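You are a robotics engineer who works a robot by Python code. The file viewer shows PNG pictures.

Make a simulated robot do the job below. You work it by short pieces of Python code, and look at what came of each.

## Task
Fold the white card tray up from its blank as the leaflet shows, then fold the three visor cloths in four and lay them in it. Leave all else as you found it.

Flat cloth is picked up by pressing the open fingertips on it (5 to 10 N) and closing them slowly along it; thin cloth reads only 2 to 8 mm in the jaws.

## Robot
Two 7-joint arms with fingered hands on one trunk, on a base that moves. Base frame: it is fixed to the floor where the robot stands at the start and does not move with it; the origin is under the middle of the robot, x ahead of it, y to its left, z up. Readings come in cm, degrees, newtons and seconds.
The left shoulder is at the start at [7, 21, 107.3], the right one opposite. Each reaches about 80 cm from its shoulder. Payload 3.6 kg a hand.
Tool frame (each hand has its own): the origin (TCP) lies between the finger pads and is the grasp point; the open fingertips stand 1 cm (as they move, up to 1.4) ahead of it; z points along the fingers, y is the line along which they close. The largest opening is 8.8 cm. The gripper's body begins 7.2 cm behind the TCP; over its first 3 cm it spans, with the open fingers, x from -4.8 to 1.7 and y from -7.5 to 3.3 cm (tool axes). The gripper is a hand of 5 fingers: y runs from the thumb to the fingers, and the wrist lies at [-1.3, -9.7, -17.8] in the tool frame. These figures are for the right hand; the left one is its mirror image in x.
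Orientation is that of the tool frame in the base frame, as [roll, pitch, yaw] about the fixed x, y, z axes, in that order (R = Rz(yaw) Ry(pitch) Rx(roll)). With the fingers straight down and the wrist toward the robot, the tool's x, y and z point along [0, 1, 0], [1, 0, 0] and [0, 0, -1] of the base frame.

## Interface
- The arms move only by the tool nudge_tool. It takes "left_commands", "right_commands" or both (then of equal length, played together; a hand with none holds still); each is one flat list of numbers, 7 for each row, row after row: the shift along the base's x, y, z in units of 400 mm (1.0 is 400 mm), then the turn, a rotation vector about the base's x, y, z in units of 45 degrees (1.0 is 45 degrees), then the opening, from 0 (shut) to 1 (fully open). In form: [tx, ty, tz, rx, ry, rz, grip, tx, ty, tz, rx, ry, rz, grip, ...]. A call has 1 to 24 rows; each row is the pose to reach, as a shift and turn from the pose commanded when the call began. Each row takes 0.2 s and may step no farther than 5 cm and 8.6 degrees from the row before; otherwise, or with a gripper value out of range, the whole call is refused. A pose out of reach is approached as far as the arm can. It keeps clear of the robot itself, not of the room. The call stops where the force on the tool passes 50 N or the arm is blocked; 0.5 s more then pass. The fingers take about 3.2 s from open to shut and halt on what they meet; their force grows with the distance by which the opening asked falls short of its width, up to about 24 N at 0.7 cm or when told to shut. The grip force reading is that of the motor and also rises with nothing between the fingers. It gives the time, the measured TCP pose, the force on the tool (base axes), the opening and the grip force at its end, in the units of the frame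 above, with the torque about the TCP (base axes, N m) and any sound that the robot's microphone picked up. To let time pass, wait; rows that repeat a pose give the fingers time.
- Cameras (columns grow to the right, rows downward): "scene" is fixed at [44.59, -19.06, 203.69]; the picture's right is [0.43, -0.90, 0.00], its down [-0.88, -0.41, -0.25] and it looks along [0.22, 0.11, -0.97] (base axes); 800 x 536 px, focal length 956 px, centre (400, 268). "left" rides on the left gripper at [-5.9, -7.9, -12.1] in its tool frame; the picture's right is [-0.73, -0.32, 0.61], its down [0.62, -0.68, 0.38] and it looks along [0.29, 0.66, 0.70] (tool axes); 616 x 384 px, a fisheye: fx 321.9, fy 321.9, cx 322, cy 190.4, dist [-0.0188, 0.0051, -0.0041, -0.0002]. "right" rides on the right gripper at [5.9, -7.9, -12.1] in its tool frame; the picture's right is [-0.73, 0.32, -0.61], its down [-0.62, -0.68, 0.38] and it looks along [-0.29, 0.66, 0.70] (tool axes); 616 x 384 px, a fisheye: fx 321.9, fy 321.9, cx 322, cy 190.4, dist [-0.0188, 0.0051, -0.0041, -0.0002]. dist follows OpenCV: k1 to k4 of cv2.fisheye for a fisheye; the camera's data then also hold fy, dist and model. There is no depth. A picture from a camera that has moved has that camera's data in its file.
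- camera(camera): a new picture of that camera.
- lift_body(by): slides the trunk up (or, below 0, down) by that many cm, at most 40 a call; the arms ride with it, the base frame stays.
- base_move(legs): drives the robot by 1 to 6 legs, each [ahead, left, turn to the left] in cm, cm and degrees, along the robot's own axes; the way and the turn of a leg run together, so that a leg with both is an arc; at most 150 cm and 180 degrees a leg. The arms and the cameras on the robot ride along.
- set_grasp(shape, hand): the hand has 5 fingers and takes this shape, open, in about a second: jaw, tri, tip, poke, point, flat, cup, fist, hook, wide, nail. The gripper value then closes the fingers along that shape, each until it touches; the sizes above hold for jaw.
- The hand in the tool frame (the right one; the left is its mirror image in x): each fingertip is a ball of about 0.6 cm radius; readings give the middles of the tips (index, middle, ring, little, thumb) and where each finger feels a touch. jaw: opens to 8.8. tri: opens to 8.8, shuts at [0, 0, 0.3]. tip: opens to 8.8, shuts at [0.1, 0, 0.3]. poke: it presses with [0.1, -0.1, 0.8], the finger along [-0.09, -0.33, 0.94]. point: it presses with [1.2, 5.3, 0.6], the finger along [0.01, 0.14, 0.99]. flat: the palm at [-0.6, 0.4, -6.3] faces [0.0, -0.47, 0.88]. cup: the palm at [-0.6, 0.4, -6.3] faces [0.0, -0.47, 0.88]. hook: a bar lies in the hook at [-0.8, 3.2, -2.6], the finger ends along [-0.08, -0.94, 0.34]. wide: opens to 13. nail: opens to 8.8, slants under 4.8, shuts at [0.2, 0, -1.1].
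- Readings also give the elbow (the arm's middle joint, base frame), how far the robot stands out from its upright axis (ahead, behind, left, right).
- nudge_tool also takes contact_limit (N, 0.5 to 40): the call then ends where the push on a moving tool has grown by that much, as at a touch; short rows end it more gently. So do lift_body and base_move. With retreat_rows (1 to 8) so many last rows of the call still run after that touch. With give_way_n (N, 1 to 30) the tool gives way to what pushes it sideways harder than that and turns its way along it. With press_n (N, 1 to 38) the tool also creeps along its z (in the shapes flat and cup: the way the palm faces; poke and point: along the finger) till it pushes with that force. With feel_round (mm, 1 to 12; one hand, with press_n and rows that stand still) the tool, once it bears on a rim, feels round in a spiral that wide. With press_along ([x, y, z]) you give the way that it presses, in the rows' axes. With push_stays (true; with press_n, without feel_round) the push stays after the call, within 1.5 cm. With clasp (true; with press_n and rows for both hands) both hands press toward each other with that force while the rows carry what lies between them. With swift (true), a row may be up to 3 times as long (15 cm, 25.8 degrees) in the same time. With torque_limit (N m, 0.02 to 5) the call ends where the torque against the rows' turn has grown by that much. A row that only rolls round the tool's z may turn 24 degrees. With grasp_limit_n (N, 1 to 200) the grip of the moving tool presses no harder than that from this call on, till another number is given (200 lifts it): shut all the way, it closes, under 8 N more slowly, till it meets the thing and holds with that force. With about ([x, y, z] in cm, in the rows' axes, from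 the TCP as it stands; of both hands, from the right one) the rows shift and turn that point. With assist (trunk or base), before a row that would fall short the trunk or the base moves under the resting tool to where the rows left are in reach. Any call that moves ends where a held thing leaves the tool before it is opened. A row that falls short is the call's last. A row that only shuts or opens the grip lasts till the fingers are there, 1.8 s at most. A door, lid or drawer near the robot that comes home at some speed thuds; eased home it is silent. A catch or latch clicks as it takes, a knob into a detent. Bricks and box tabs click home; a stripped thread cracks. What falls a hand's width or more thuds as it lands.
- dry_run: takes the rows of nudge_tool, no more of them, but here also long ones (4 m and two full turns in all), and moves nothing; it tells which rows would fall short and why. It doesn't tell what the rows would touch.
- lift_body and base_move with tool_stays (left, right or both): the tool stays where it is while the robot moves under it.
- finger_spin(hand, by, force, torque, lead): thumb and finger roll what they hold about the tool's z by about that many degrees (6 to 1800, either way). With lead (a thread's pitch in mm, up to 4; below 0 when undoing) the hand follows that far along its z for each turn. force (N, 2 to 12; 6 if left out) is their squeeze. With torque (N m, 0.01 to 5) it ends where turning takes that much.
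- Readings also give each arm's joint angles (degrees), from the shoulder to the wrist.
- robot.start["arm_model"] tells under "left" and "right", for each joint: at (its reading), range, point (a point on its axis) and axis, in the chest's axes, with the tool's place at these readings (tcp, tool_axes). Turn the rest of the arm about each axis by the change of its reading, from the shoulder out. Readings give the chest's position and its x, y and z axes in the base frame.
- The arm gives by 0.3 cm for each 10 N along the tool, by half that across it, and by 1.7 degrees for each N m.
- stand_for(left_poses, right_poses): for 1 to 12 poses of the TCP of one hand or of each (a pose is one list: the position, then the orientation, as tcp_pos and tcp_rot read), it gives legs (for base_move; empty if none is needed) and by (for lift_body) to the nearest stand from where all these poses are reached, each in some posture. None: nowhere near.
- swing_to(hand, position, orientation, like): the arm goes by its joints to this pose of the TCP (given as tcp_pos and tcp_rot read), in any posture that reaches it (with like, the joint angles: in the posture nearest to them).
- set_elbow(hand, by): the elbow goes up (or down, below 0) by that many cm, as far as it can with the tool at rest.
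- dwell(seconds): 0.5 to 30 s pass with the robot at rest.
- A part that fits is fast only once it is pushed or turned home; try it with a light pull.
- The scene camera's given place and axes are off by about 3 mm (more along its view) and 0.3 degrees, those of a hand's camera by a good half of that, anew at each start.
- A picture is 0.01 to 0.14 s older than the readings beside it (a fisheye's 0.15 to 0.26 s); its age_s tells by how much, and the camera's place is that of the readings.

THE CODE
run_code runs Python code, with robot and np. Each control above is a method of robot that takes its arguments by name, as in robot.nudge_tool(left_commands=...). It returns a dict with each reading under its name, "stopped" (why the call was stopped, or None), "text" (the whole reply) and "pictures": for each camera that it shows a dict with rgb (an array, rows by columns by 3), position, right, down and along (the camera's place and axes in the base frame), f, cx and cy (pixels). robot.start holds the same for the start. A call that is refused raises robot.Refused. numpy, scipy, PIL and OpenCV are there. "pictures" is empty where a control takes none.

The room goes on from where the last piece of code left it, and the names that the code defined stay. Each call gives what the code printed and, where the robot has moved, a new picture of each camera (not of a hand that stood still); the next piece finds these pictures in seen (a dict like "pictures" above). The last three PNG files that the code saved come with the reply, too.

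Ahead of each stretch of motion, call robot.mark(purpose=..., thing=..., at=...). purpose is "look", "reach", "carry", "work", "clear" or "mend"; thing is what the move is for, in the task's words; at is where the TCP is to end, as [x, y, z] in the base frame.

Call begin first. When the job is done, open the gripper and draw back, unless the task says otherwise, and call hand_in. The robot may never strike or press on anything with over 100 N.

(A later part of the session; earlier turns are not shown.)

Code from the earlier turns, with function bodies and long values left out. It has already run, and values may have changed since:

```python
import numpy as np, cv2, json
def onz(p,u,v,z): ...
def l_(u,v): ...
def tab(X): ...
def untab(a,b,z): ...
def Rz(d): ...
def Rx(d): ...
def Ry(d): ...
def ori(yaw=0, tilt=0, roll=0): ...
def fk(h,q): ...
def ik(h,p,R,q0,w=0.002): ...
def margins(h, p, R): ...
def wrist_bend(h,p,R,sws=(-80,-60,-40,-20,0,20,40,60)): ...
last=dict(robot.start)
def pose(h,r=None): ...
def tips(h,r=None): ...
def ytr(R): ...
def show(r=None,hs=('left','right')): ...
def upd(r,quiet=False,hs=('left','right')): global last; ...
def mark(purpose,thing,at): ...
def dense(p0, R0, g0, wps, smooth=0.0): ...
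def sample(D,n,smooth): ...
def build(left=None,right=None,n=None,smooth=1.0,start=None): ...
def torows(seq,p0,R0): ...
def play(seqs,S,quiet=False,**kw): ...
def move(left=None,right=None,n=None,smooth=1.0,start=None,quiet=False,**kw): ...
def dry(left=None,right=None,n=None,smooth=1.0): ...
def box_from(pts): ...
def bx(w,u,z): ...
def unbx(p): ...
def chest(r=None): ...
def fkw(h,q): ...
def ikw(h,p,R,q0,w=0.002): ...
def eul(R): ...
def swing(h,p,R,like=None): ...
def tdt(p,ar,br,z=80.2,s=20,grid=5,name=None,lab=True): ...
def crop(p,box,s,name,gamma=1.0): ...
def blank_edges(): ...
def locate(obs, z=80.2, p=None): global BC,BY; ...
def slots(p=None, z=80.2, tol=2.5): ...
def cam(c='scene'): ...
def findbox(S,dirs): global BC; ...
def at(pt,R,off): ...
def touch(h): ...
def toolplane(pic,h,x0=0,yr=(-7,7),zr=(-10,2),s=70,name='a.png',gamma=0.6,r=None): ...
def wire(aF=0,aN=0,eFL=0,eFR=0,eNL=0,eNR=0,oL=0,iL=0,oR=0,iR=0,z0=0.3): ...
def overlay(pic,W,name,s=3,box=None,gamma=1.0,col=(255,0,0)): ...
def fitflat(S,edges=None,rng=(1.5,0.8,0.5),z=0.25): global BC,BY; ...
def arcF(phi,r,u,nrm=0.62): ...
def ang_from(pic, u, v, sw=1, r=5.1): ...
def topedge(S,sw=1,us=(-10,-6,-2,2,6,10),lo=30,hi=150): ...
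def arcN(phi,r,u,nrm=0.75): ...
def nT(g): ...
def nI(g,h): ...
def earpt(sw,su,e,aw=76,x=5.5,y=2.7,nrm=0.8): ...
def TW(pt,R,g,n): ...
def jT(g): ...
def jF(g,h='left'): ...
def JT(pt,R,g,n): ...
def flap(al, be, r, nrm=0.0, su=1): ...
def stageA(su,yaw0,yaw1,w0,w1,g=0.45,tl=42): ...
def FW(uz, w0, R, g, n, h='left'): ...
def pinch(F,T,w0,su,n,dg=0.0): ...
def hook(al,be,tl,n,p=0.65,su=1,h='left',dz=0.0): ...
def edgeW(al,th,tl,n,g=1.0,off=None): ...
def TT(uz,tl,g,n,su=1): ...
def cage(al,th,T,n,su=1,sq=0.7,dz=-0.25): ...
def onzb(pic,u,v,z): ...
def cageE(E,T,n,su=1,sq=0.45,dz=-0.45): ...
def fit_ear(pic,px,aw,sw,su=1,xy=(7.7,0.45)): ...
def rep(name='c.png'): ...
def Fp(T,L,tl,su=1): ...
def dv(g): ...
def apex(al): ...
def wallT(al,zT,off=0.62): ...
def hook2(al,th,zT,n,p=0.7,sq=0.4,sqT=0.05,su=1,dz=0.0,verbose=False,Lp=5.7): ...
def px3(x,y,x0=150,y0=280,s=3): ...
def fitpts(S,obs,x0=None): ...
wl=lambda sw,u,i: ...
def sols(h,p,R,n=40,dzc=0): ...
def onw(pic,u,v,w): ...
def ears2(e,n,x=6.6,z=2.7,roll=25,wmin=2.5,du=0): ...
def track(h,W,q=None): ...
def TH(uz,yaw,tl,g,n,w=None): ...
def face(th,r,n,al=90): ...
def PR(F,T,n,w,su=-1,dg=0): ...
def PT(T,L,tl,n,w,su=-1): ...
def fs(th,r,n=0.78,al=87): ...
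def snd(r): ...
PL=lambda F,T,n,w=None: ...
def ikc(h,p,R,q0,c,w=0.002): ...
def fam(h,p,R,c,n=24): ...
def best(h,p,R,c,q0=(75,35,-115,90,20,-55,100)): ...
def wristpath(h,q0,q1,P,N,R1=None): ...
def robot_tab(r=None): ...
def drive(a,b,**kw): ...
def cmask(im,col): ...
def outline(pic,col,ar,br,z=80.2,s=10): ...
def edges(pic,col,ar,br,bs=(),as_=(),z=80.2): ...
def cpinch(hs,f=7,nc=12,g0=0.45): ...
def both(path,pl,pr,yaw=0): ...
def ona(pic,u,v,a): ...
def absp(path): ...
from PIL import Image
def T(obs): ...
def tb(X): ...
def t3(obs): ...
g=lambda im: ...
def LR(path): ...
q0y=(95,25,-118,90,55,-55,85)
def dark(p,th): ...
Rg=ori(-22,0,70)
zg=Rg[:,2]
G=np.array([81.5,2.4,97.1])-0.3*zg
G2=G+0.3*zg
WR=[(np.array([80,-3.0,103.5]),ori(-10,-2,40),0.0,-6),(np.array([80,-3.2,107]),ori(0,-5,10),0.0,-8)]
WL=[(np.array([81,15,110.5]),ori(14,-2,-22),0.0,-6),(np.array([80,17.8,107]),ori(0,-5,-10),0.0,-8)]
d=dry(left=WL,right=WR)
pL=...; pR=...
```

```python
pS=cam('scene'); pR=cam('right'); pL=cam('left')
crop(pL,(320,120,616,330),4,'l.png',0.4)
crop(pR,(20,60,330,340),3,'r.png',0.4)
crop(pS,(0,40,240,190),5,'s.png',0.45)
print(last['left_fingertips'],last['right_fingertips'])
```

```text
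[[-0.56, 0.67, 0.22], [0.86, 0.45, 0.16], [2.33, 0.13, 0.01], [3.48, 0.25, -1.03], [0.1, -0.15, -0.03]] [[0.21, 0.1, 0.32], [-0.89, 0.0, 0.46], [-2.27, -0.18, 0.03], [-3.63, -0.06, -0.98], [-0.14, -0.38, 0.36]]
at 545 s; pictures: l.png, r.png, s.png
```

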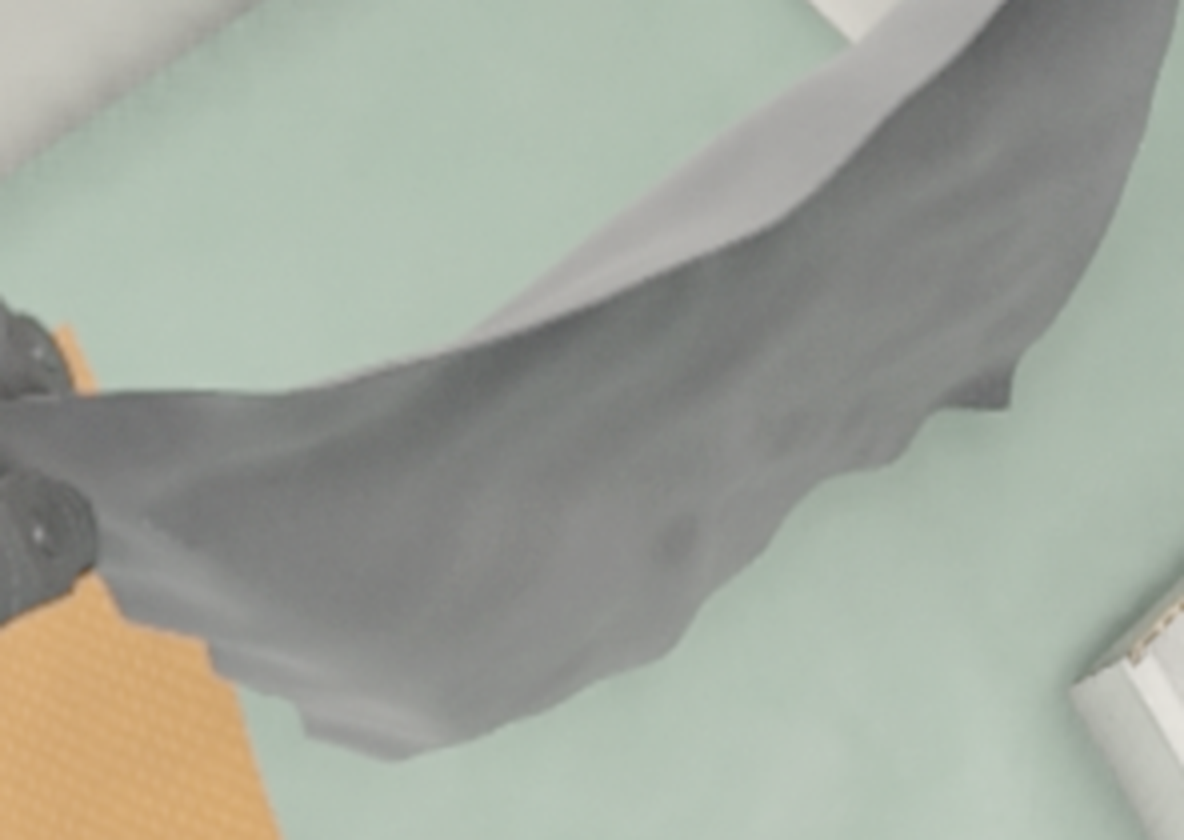

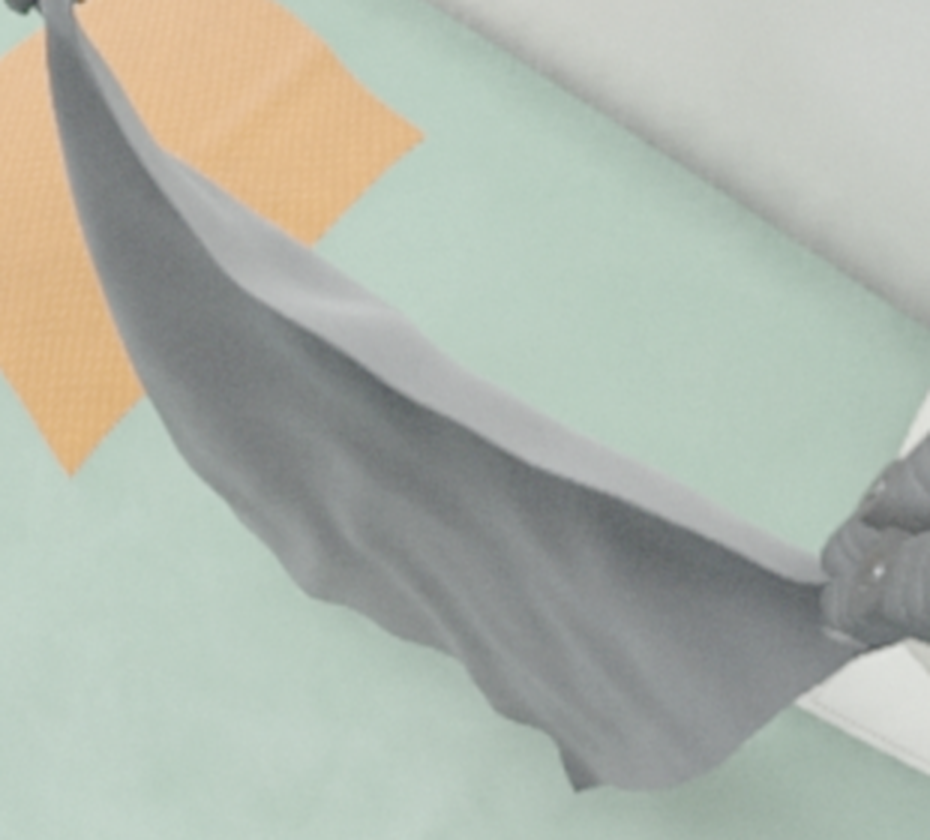

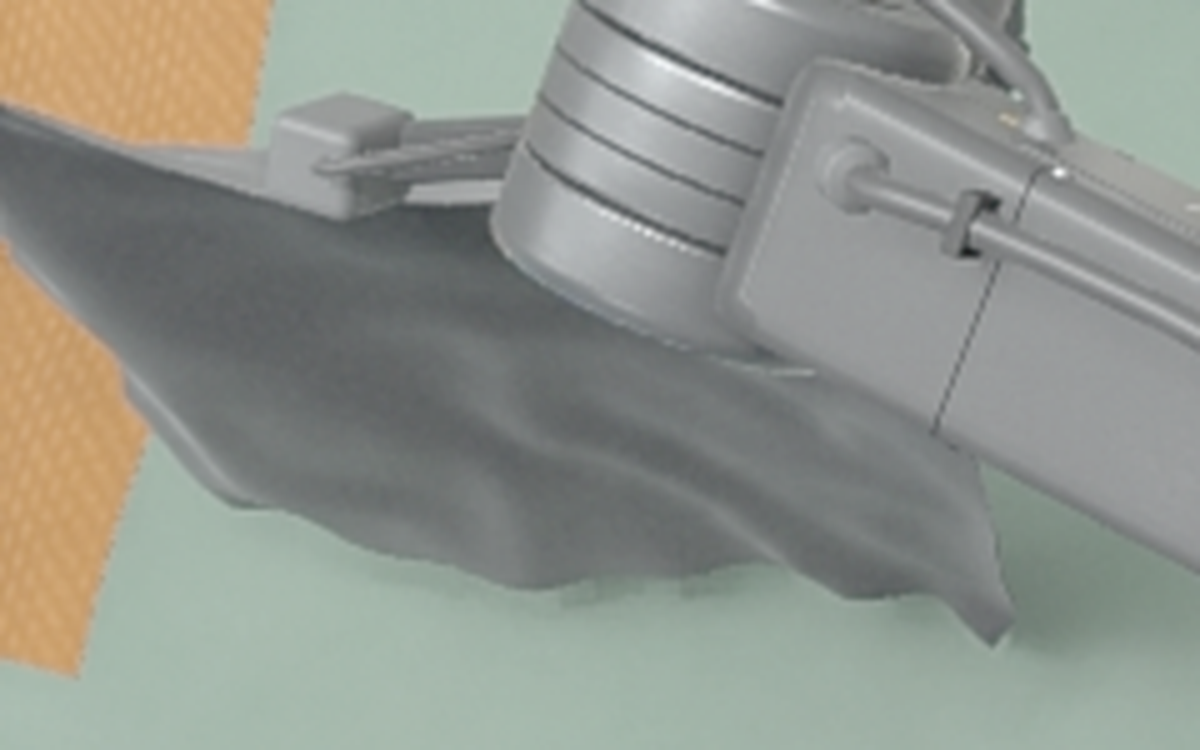

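```python
WL=[(np.array([78,28.7,106.3]),ori(0,-8,-4),0.0,-9)]
WR=[(np.array([78,6.6,107.5]),ori(0,-8,4),0.0,-9)]
cc=np.array([13.4,7.4,122.3])
for a_,z_,t_ in ((53,106,-20),(56,104,-18),(66,97,-10),(78,88,-5),(70,91.5,0),(58.7,81.7,10),(56,82,8)):
    print(a_,z_,t_,best('left',(a_,28.7,z_),ori(0,t_),cc,q0y),best('right',(a_,6.6,z_),ori(0,t_),cc,q0y))
d=dry(left=WL,right=WR)
if d['text'].startswith('every'):
    mark('carry','black visor cloth',(65.5,6.6,107.5))
    r=move(left=WL,right=WR)
    if r['stopped'] is None: r=drive(13,7.3)
    pS=cam('scene'); pR=cam('right'); pL=cam('left')
    Image.fromarray(g(np.vstack([pL['rgb'],pR['rgb']]))).resize((924,1152)).save('h.png')
```

```text
53 106 -20 ([131, 60, -129, 131, 87, -69, 67], 0.0) ([130, 16, -123, 119, 99, -57, 94], 0.0)
56 104 -18 ([125, 58, -128, 126, 82, -66, 67], 0.0) ([124, 15, -124, 114, 93, -57, 94], 0.0)
66 97 -10 ([105, 50, -120, 108, 67, -56, 67], 0.0) ([107, 14, -123, 97, 74, -57, 90], 0.0)
78 88 -5 ([88, 33, -118, 70, 69, -39, 56], 0.0) ([83, 5, -113, 56, 66, -50, 68], 0.0)
70 91.5 0 ([96, 47, -122, 102, 46, -47, 80], 0.0) ([96, 13, -122, 90, 53, -56, 98], 0.0)
58.7 81.7 10 ([68, 56, -117, 118, -1, -59, 105], 0.0) ([80, 12, -129, 106, 19, -77, 126], 0.0)
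56 82 8 ([68, 59, -117, 123, -1, -61, 104], 0.0) ([83, 10, -132, 111, 22, -78, 131], 0.0)
9 rows: every row is in reach
left fingertips at the last pose, as now bent (base frame): [[63.6, 53.9, 106.0], [63.0, 55.3, 106.0], [62.2, 56.5, 106.2], [62.0, 57.8, 107.0], [62.8, 54.3, 106.3]]
right fingertips at the last pose, as now bent (base frame): [[70.6, 33.9, 107.2], [71.0, 32.8, 107.0], [71.3, 31.4, 107.4], [72.1, 30.2, 108.2], [70.2, 33.2, 107.2]]
t 548.9 stopped None | robot [21.41, 15.61, 20.5] chest z 122.25
  * left joints allow a turn about the tool's z of [100.0, -80.0]
  * right joints allow a turn about the tool's z of [70.0, -110.0]
  left [ 77.96  28.76 106.28] [ 0.  -7.9 -4.1] F [-0.5 -0.2 -0.9] w 0.19 gf 12.1 elb [ 50.  52. 131.] q [121, 54, -123, 112, 80, -58, 62]
  right [ 77.98   6.74 107.52] [ 0.  -7.9  3.8] F [-0.5  0.2 -0.6] w 0.0 gf 11.9 elb [ 60. -23. 132.] q [110, 22, -107, 102, 78, -69, 85]
t 551.1 stopped None | robot [9.37, 11.5, 20.6] chest z 122.25
  left [ 65.27  28.97 106.48] [ 0.1 -7.8 -4.1] F [-0.4  0.  -1.3] w 0.19 gf 12.1 elb [ 38.  52. 131.] q [121, 54, -123, 112, 80, -58, 62]
  right [ 65.25   6.95 107.64] [ 0.1 -8.   3.8] F [-0.1 -0.1 -0.3] w 0.0 gf 11.8 elb [ 48. -23. 132.] q [110, 22, -106, 102, 78, -70, 85]
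SOUND []
(array([12.81705681,  7.46792842]), 0.0)
at 553 s; pictures: scene, right, left, h.png
```

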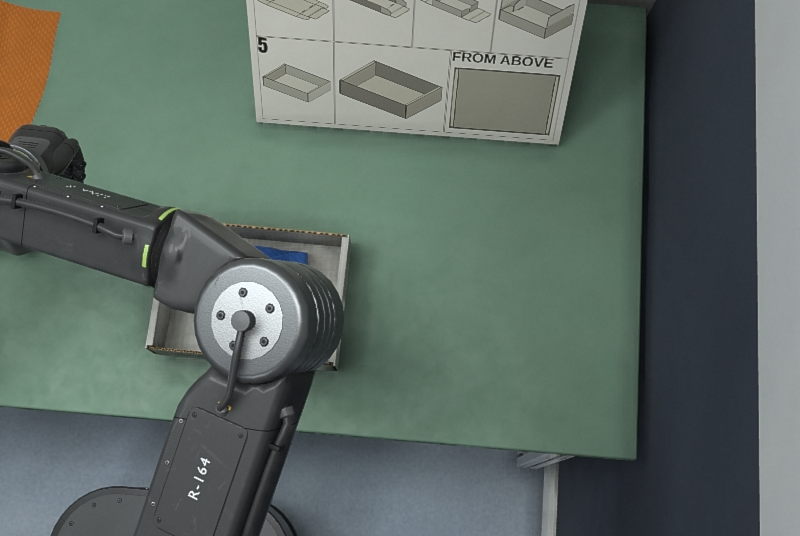

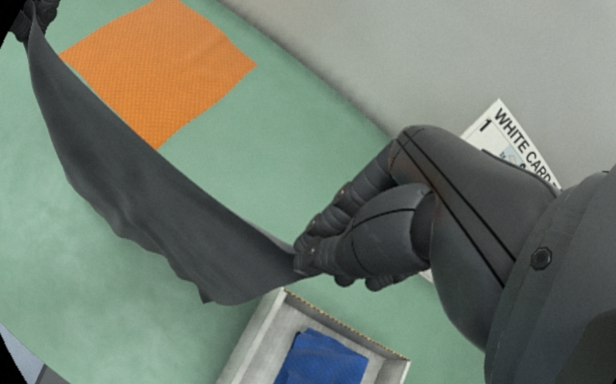

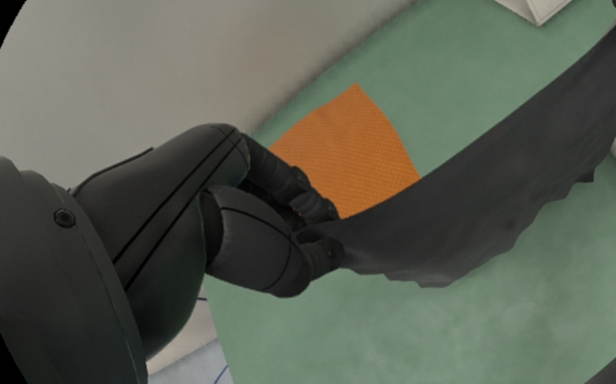

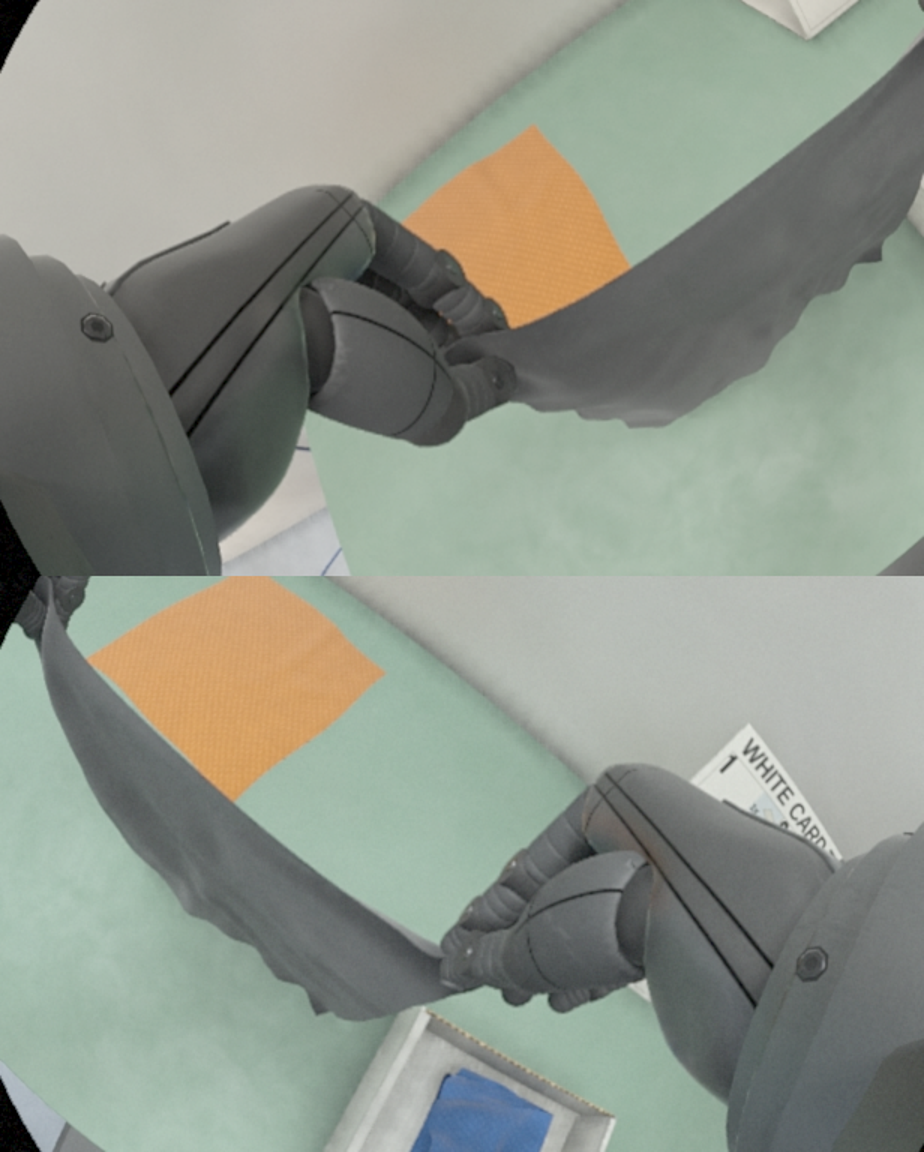

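```python
pR=cam('right'); pL=cam('left')
crop(pL,(320,150,616,310),4,'l.png',0.4)
crop(pR,(40,140,300,320),4,'r.png',0.4)
print('right-bottom',t3([(pL,594,181),(pR,203,303)]))
print('mid',t3([(pL,512,247),(pR,127,228)]))
for z in (82,84,86): print(z,np.round(tab(onz(pL,420,286,z)),1),np.round(tab(onz(pL,445,286,z)),1))
cc=chest()[0]
for cz in (122.3,132):
  cc[2]=cz
  for a_,z_,t_ in ((41,106.5,-40),(41,103,-40),(42,101,-30),(46,101,-30)):
    print(cz,a_,z_,t_,best('left',(a_,28.9,z_),ori(0,t_),cc,q0y),best('right',(a_,6.9,z_+1.2),ori(0,t_),cc,q0y))
```

```text
right-bottom (array([62.62,  6.82, 84.84]), [0.05, 0.05])
mid (array([64.07, 18.83, 82.78]), [0.68, 0.68])
82 [66.1 30.3 82. ] [64.4 27.7 82. ]
84 [65.7 29.9 84. ] [64.1 27.5 84. ]
86 [65.4 29.6 86. ] [63.9 27.3 86. ]
122.3 41 106.5 -40 ([138, 65, -133, 141, 106, -78, 66], 0.0) ([134, 16, -120, 127, 125, -56, 88], 0.0)
122.3 41 103 -40 ([129, 66, -132, 142, 99, -76, 69], 0.0) ([127, 16, -119, 128, 115, -56, 94], 0.0)
122.3 42 101 -30 ([124, 67, -130, 143, 86, -73, 72], 1.5) ([125, 14, -119, 132, 98, -56, 108], 0.0)
122.3 46 101 -30 ([123, 64, -130, 138, 86, -71, 71], 0.0) ([124, 15, -122, 125, 101, -56, 99], 0.0)
132 41 106.5 -40 ([113, 66, -130, 140, 85, -72, 72], 0.0) ([114, 15, -121, 127, 100, -56, 102], 0.0)
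132 41 103 -40 ([105, 65, -129, 138, 78, -70, 73], 0.0) ([108, 14, -123, 125, 92, -57, 105], 0.0)
132 42 101 -30 ([98, 67, -127, 142, 61, -68, 80], 0.0) ([107, 11, -125, 129, 76, -58, 118], 0.0)
132 46 101 -30 ([100, 63, -126, 134, 66, -65, 76], 0.0) ([106, 14, -124, 122, 80, -58, 108], 0.0)
at 557 s; pictures: l.png, r.png
```

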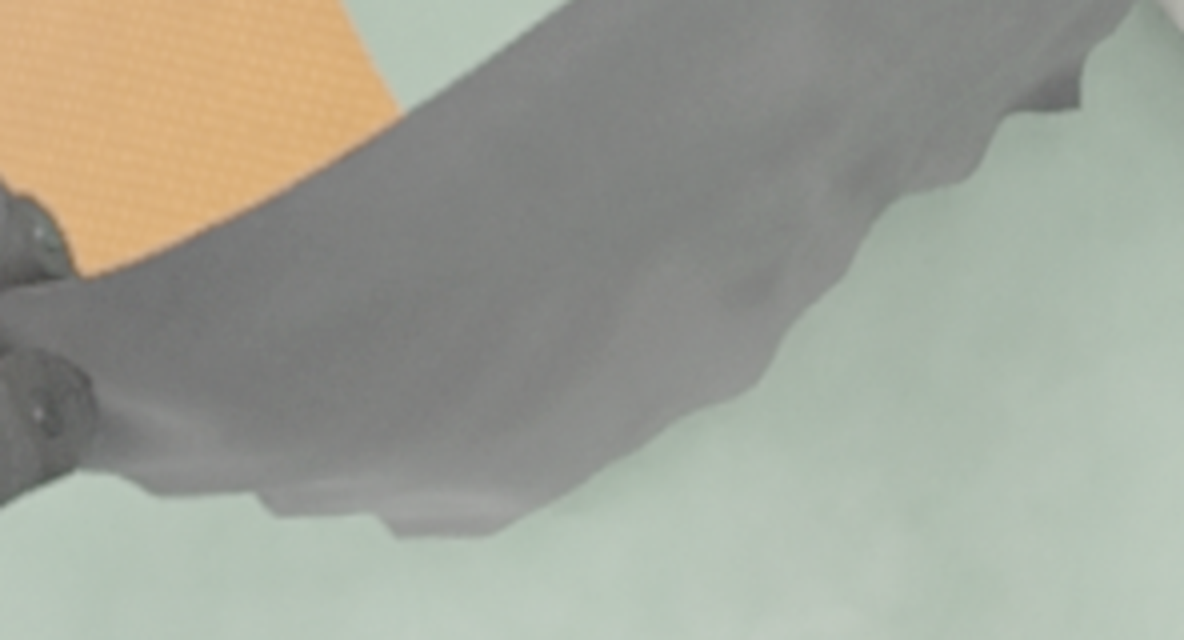

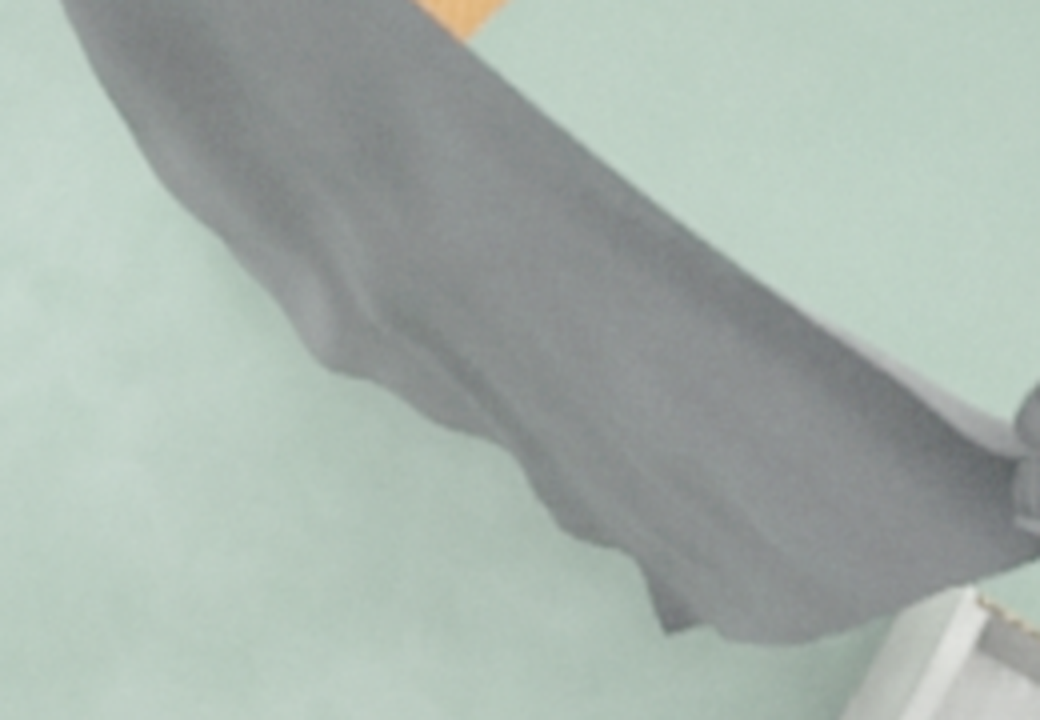

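```python
def TW(path,bl=29.0,br=6.9,dz=1.1,da=0.0):
    # rows (a,z,tilt,g,n): mean of both hands; the right stands dz higher and da farther
    return dict(left=[(np.array([a-da/2,bl,z-dz/2]),ori(0,t,-2),gg,n) for a,z,t,gg,n in path],right=[(np.array([a+da/2,br,z+dz/2]),ori(0,t,2),gg,n) for a,z,t,gg,n in path])
W1=TW([(57,107,-18,0,-5),(50,106.7,-27,0,-5)])
W2=TW([(54,105,-22,0,-3),(60,101.5,-16,0,-4),(67,96.3,-10,0,-5),(73,91,-7,0,-5),(78.5,88,-5,0,-5)])
d=dry(**W1); d2=dry(left=W1['left']+W2['left'],right=W1['right']+W2['right'])
if d['text'].startswith('every') and d2['text'].startswith('every'):
    mark('work','black visor cloth',(78.5,6.9,88.5))
    r=move(left=W1['left']+W2['left'],right=W1['right']+W2['right'])
    pS=cam('scene'); pR=cam('right'); pL=cam('left')
    Image.fromarray(g(np.vstack([pL['rgb'],pR['rgb']]))).resize((924,1152)).save('h.png')
    a=tdt(pL,(50,82),(0,36),s=18,grid=2); b=tdt(pR,(50,82),(0,36),s=18,grid=2); c_=tdt(pS,(50,82),(0,36),s=18,grid=2)
    Image.fromarray(g(np.vstack([a,b,c_]))).save('m.png')
```

```text
10 rows: every row is in reach
left fingertips at the last pose, as now bent (base frame): [[37.4, 44.3, 105.5], [36.8, 45.7, 105.6], [36.0, 46.9, 105.9], [36.2, 48.3, 106.7], [36.7, 44.7, 106.1]]
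right fingertips at the last pose, as now bent (base frame): [[44.5, 24.3, 106.8], [44.8, 23.1, 106.7], [45.2, 21.8, 107.1], [46.3, 20.7, 107.9], [44.1, 23.6, 107.0]]
32 rows: every row is in reach
left fingertips at the last pose, as now bent (base frame): [[64.2, 54.4, 87.0], [63.6, 55.8, 87.1], [62.8, 57.0, 87.3], [62.6, 58.2, 88.2], [63.4, 54.8, 87.3]]
right fingertips at the last pose, as now bent (base frame): [[71.2, 34.3, 88.1], [71.6, 33.2, 88.0], [71.9, 31.8, 88.4], [72.6, 30.6, 89.3], [70.8, 33.7, 88.1]]
t 569.3 stopped None | robot [9.37, 11.5, 20.6] chest z 122.23
  * left joints allow a turn about the tool's z of [10.0, -80.0]
  * right joints allow a turn about the tool's z of [40.0, -60.0]
  left [78.77 28.94 87.27] [-0.1 -5.3 -2.1] F [-0.7 -1.2 -1. ] w 0.19 gf 11.9 elb [ 47.  42. 120.] q [88, 32, -120, 68, 74, -35, 52]
  right [78.74  6.75 88.36] [ 0.1 -5.4  2. ] F [-0.7  0.1  0.5] w 0.0 gf 11.7 elb [ 51. -14. 118.] q [85, 5, -115, 55, 70, -47, 67]
at 571 s; pictures: scene, right, left, h.png, m.png
```

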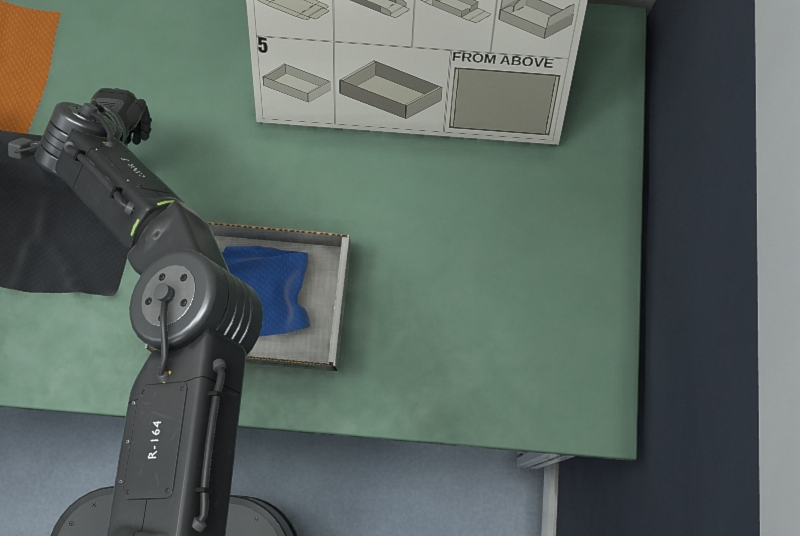

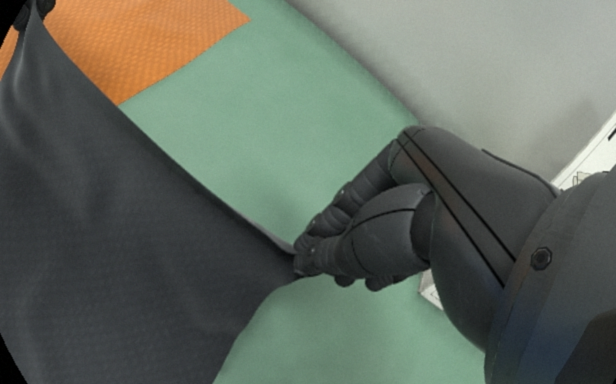

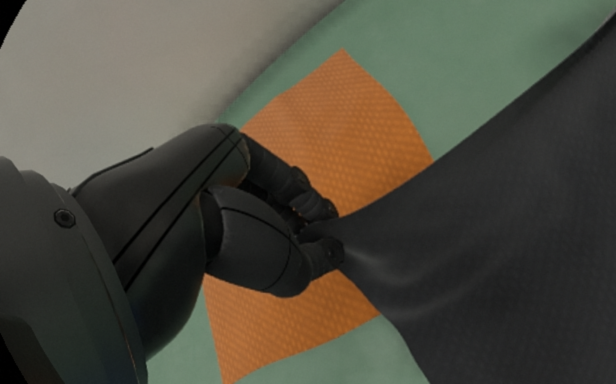

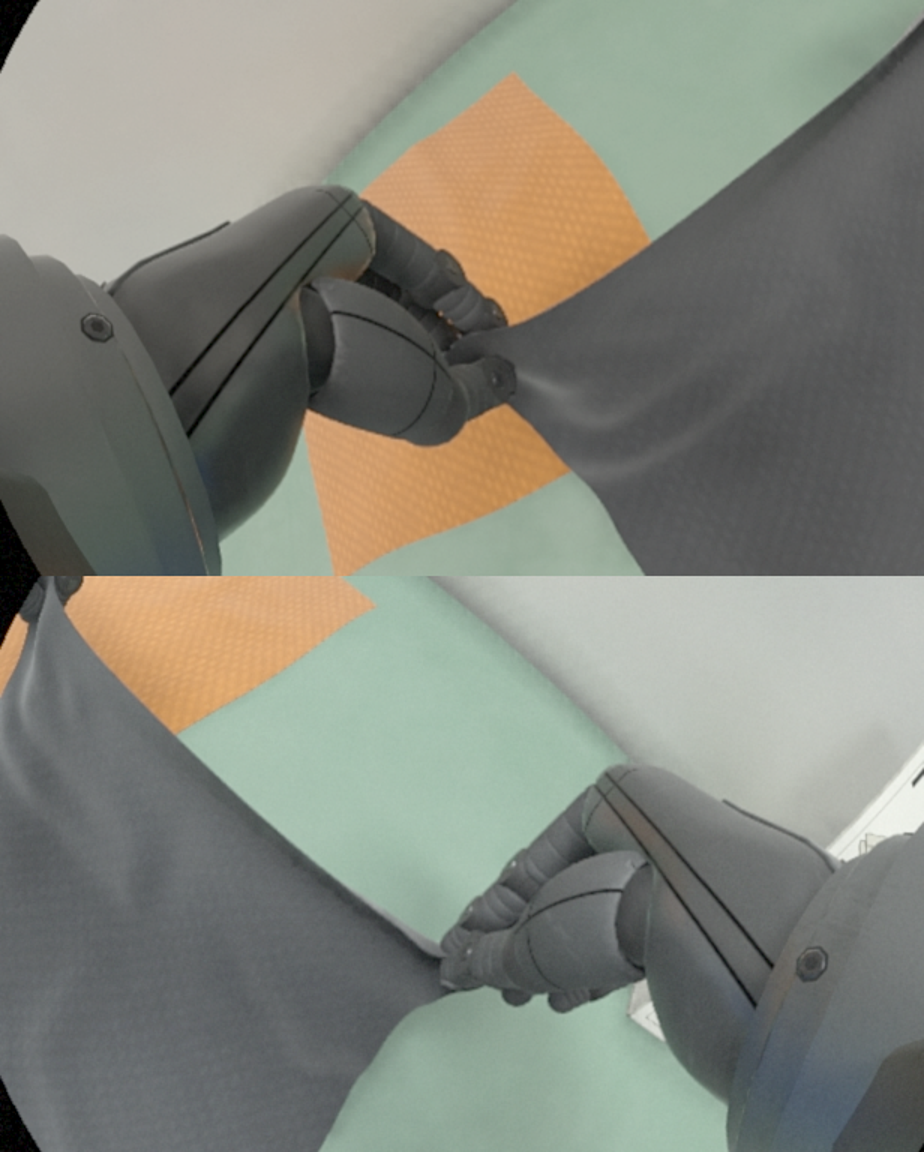

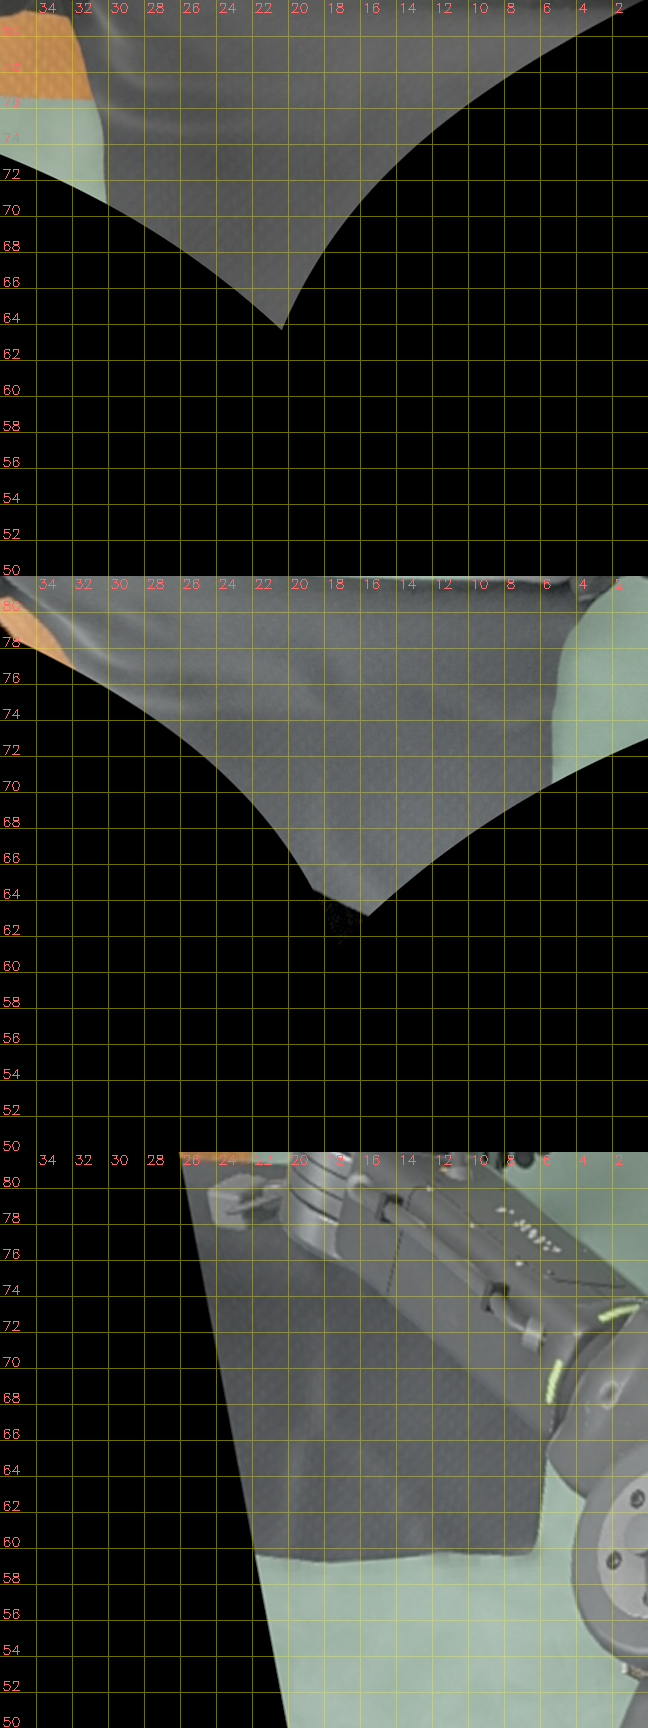

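```python
show()
S=cam('scene');L=cam('left');Rr=cam('right')
from PIL import Image
Image.fromarray(S['rgb']).save('s.png')
Image.fromarray(np.vstack([g(L['rgb']),g(Rr['rgb'])])).save('h.png')
```

```text
t 569.3 stopped None | robot [9.37, 11.5, 20.6] chest z 122.23
  * left joints allow a turn about the tool's z of [10.0, -80.0]
  * right joints allow a turn about the tool's z of [40.0, -60.0]
  left [78.77 28.94 87.27] [-0.1 -5.3 -2.1] F [-0.7 -1.2 -1. ] w 0.19 gf 11.9 elb [ 47.  42. 120.] q [88, 32, -120, 68, 74, -35, 52]
  right [78.74  6.75 88.36] [ 0.1 -5.4  2. ] F [-0.7  0.1  0.5] w 0.0 gf 11.7 elb [ 51. -14. 118.] q [85, 5, -115, 55, 70, -47, 67]
at 572 s; pictures: s.png, h.png
```

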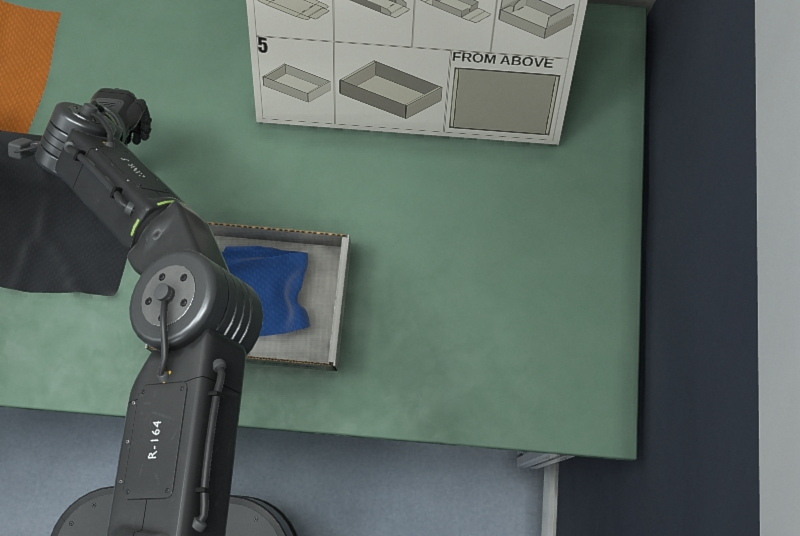

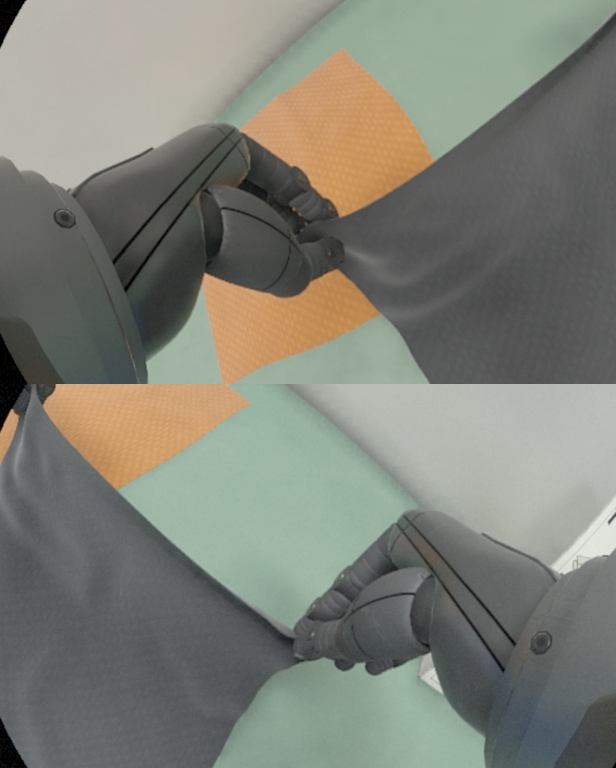

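```python
tdt(S,(50,90),(-5,35),s=18,name='td.png')
P=[(76.0,90.0,-4,0,-3),(72.5,91.0,-1,0,-3),(69.2,89.2,2,0,-3),(66.0,86.6,5,0,-3)]
d=dry(**TW(P,da=-0.3)); print(d['text'][:400])
P2=P+[(63,83.9,8,0,-3),(60.8,81.8,10,0,-3)]
d=dry(**TW(P2,da=-0.3)); print(d['text'][:400])
```

```text
12 rows: every row is in reach
left fingertips at the last pose, as now bent (base frame): [[52.4, 50.1, 85.9], [51.8, 51.4, 85.9], [50.9, 52.6, 86.0], [50.6, 53.8, 87.0], [51.6, 50.4, 86.1]]
right fingertips at the last pose, as now bent (base frame): [[59.2, 30.0, 86.9], [59.6, 28.9, 86.8], [59.8, 27.4, 87.1], [60.4, 26.2, 88.1], [58.8, 29.3, 86.7]]
every row is in reach
left fingertips at the last pose, as now bent (base frame): [[52.4, 50.1, 85.9], [51.8, 51.4, 85.9], [50.9, 52.6, 86.0], [50.6, 53.8, 87.0], [51.6, 50.4, 86.1]]
right fingertips at the last pose, as now bent (base frame): [[59.2, 30.0, 86.9], [59.6, 28.9, 86.8], [59.8, 27.4, 87.1], [60.4, 26.2, 88.1], [58.8, 29.3, 86.7]]
18 rows: every row is in reach
left fingertips at the last pose, as now bent (base frame): [[47.6, 48.2, 81.1], [47.0, 49.6, 81.2], [46.1, 50.8, 81.3], [45.7, 51.9, 82.2], [46.7, 48.5, 81.3]]
right fingertips at the last pose, as now bent (base frame): [[54.3, 28.1, 82.1], [54.8, 27.0, 82.0], [54.9, 25.6, 82.3], [55.4, 24.3, 83.3], [54.0, 27.5, 81.9]]
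every row is in reach
left fingertips at the last pose, as now bent (base frame): [[47.6, 48.2, 81.1], [47.0, 49.6, 81.2], [46.1, 50.8, 81.3], [45.7, 51.9, 82.2], [46.7, 48.5, 81.3]]
right fingertips at the last pose, as now bent (base frame): [[54.3, 28.1, 82.1], [54.8, 27.0, 82.0], [54.9, 25.6, 82.3], [55.4, 24.3, 83.3], [54.0, 27.5, 81.9]]
at 572 s; pictures: scene, td.png
```

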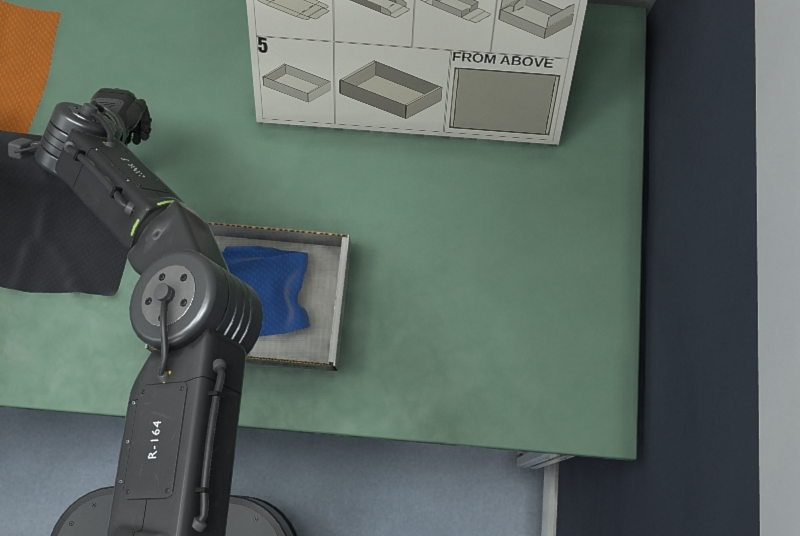

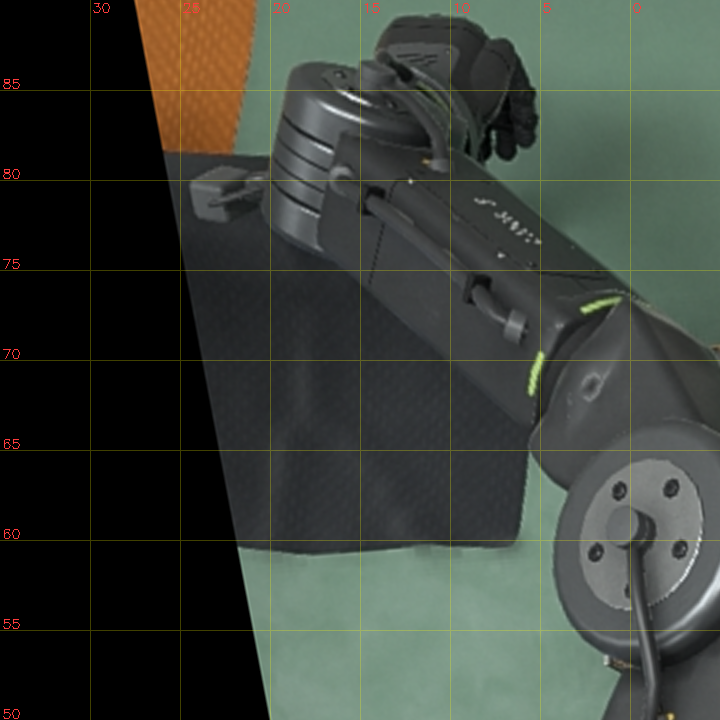

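```python
mark('work','black visor cloth (first fold)',(60.3,6.9,81.8))
r=move(**TW(P,da=-0.3))
print(np.round(tips('left'),1).tolist())
```

```text
t 575.5 stopped None | robot [9.37, 11.5, 20.6] chest z 122.31
  * left joints allow a turn about the tool's z of [170.0, -130.0]
  * right joints allow a turn about the tool's z of [100.0, -160.0]
  left [66.08 29.   86.16] [ 0.1  5.2 -1.9] F [ 0.5 -0.7 -0.6] w 0.19 gf 12.1 elb [ 41.  51. 119.] q [86, 52, -122, 109, 22, -48, 96]
  right [65.83  6.93 87.16] [-0.1  5.3  2.2] F [-0.4  0.3  0.9] w 0.0 gf 11.2 elb [ 50. -20. 119.] q [86, 16, -120, 100, 32, -65, 111]
[[66.8, 28.4, 86.0], [66.5, 29.9, 86.0], [66.2, 31.3, 86.1], [66.2, 32.5, 87.1], [65.9, 29.1, 86.2]]
at 576 s; pictures: scene, right, left
```

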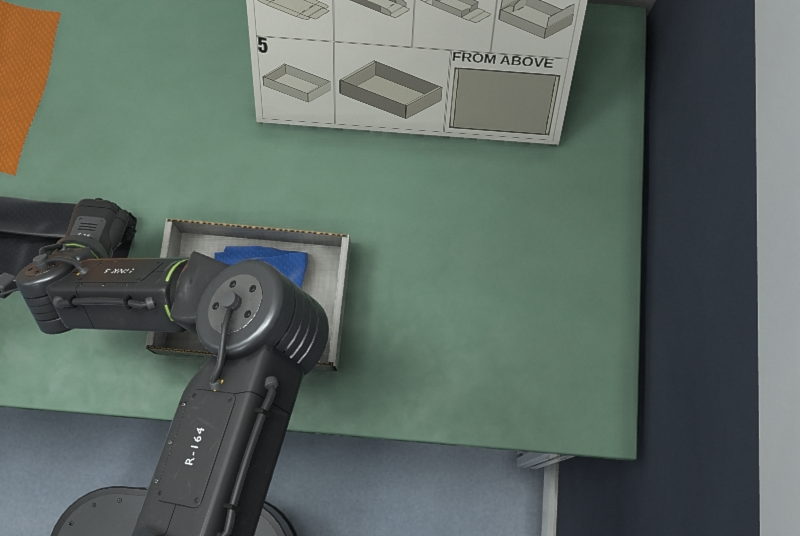

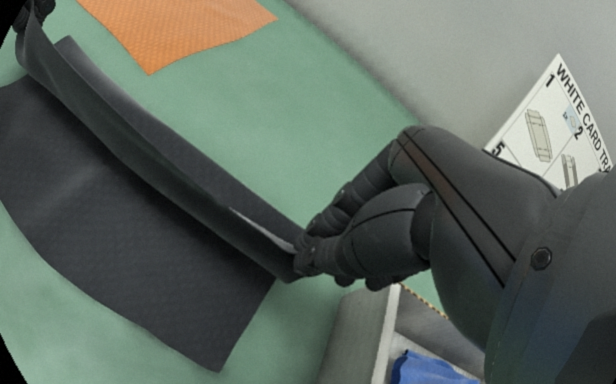

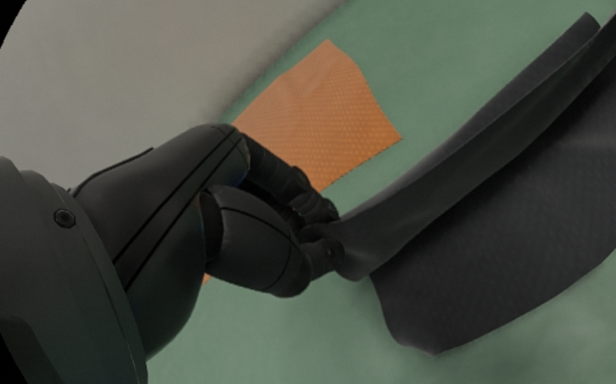

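```python
S=seen['scene'];L=seen['left'];Rr=seen['right']
a=tdt(L,(52,80),(0,36),s=18); b=tdt(Rr,(52,80),(0,36),s=18)
Image.fromarray(np.vstack([g(a),g(b)])).save('td.png')
crop(L,(280,180,616,384),3,'l.png',0.55)
crop(Rr,(0,0,340,384),3,'r.png',0.55)
print(tab(onz(L,436,356,80.2)),tab(onz(L,398,343,80.2)),tab(onz(Rr,218,373,80.2)))
```

```text
[60.32771878 28.41445876 80.2       ] [62.16172488 30.12317132 80.2       ] [59.67719167  6.34381854 80.2       ]
at 576 s; pictures: td.png, l.png, r.png
```

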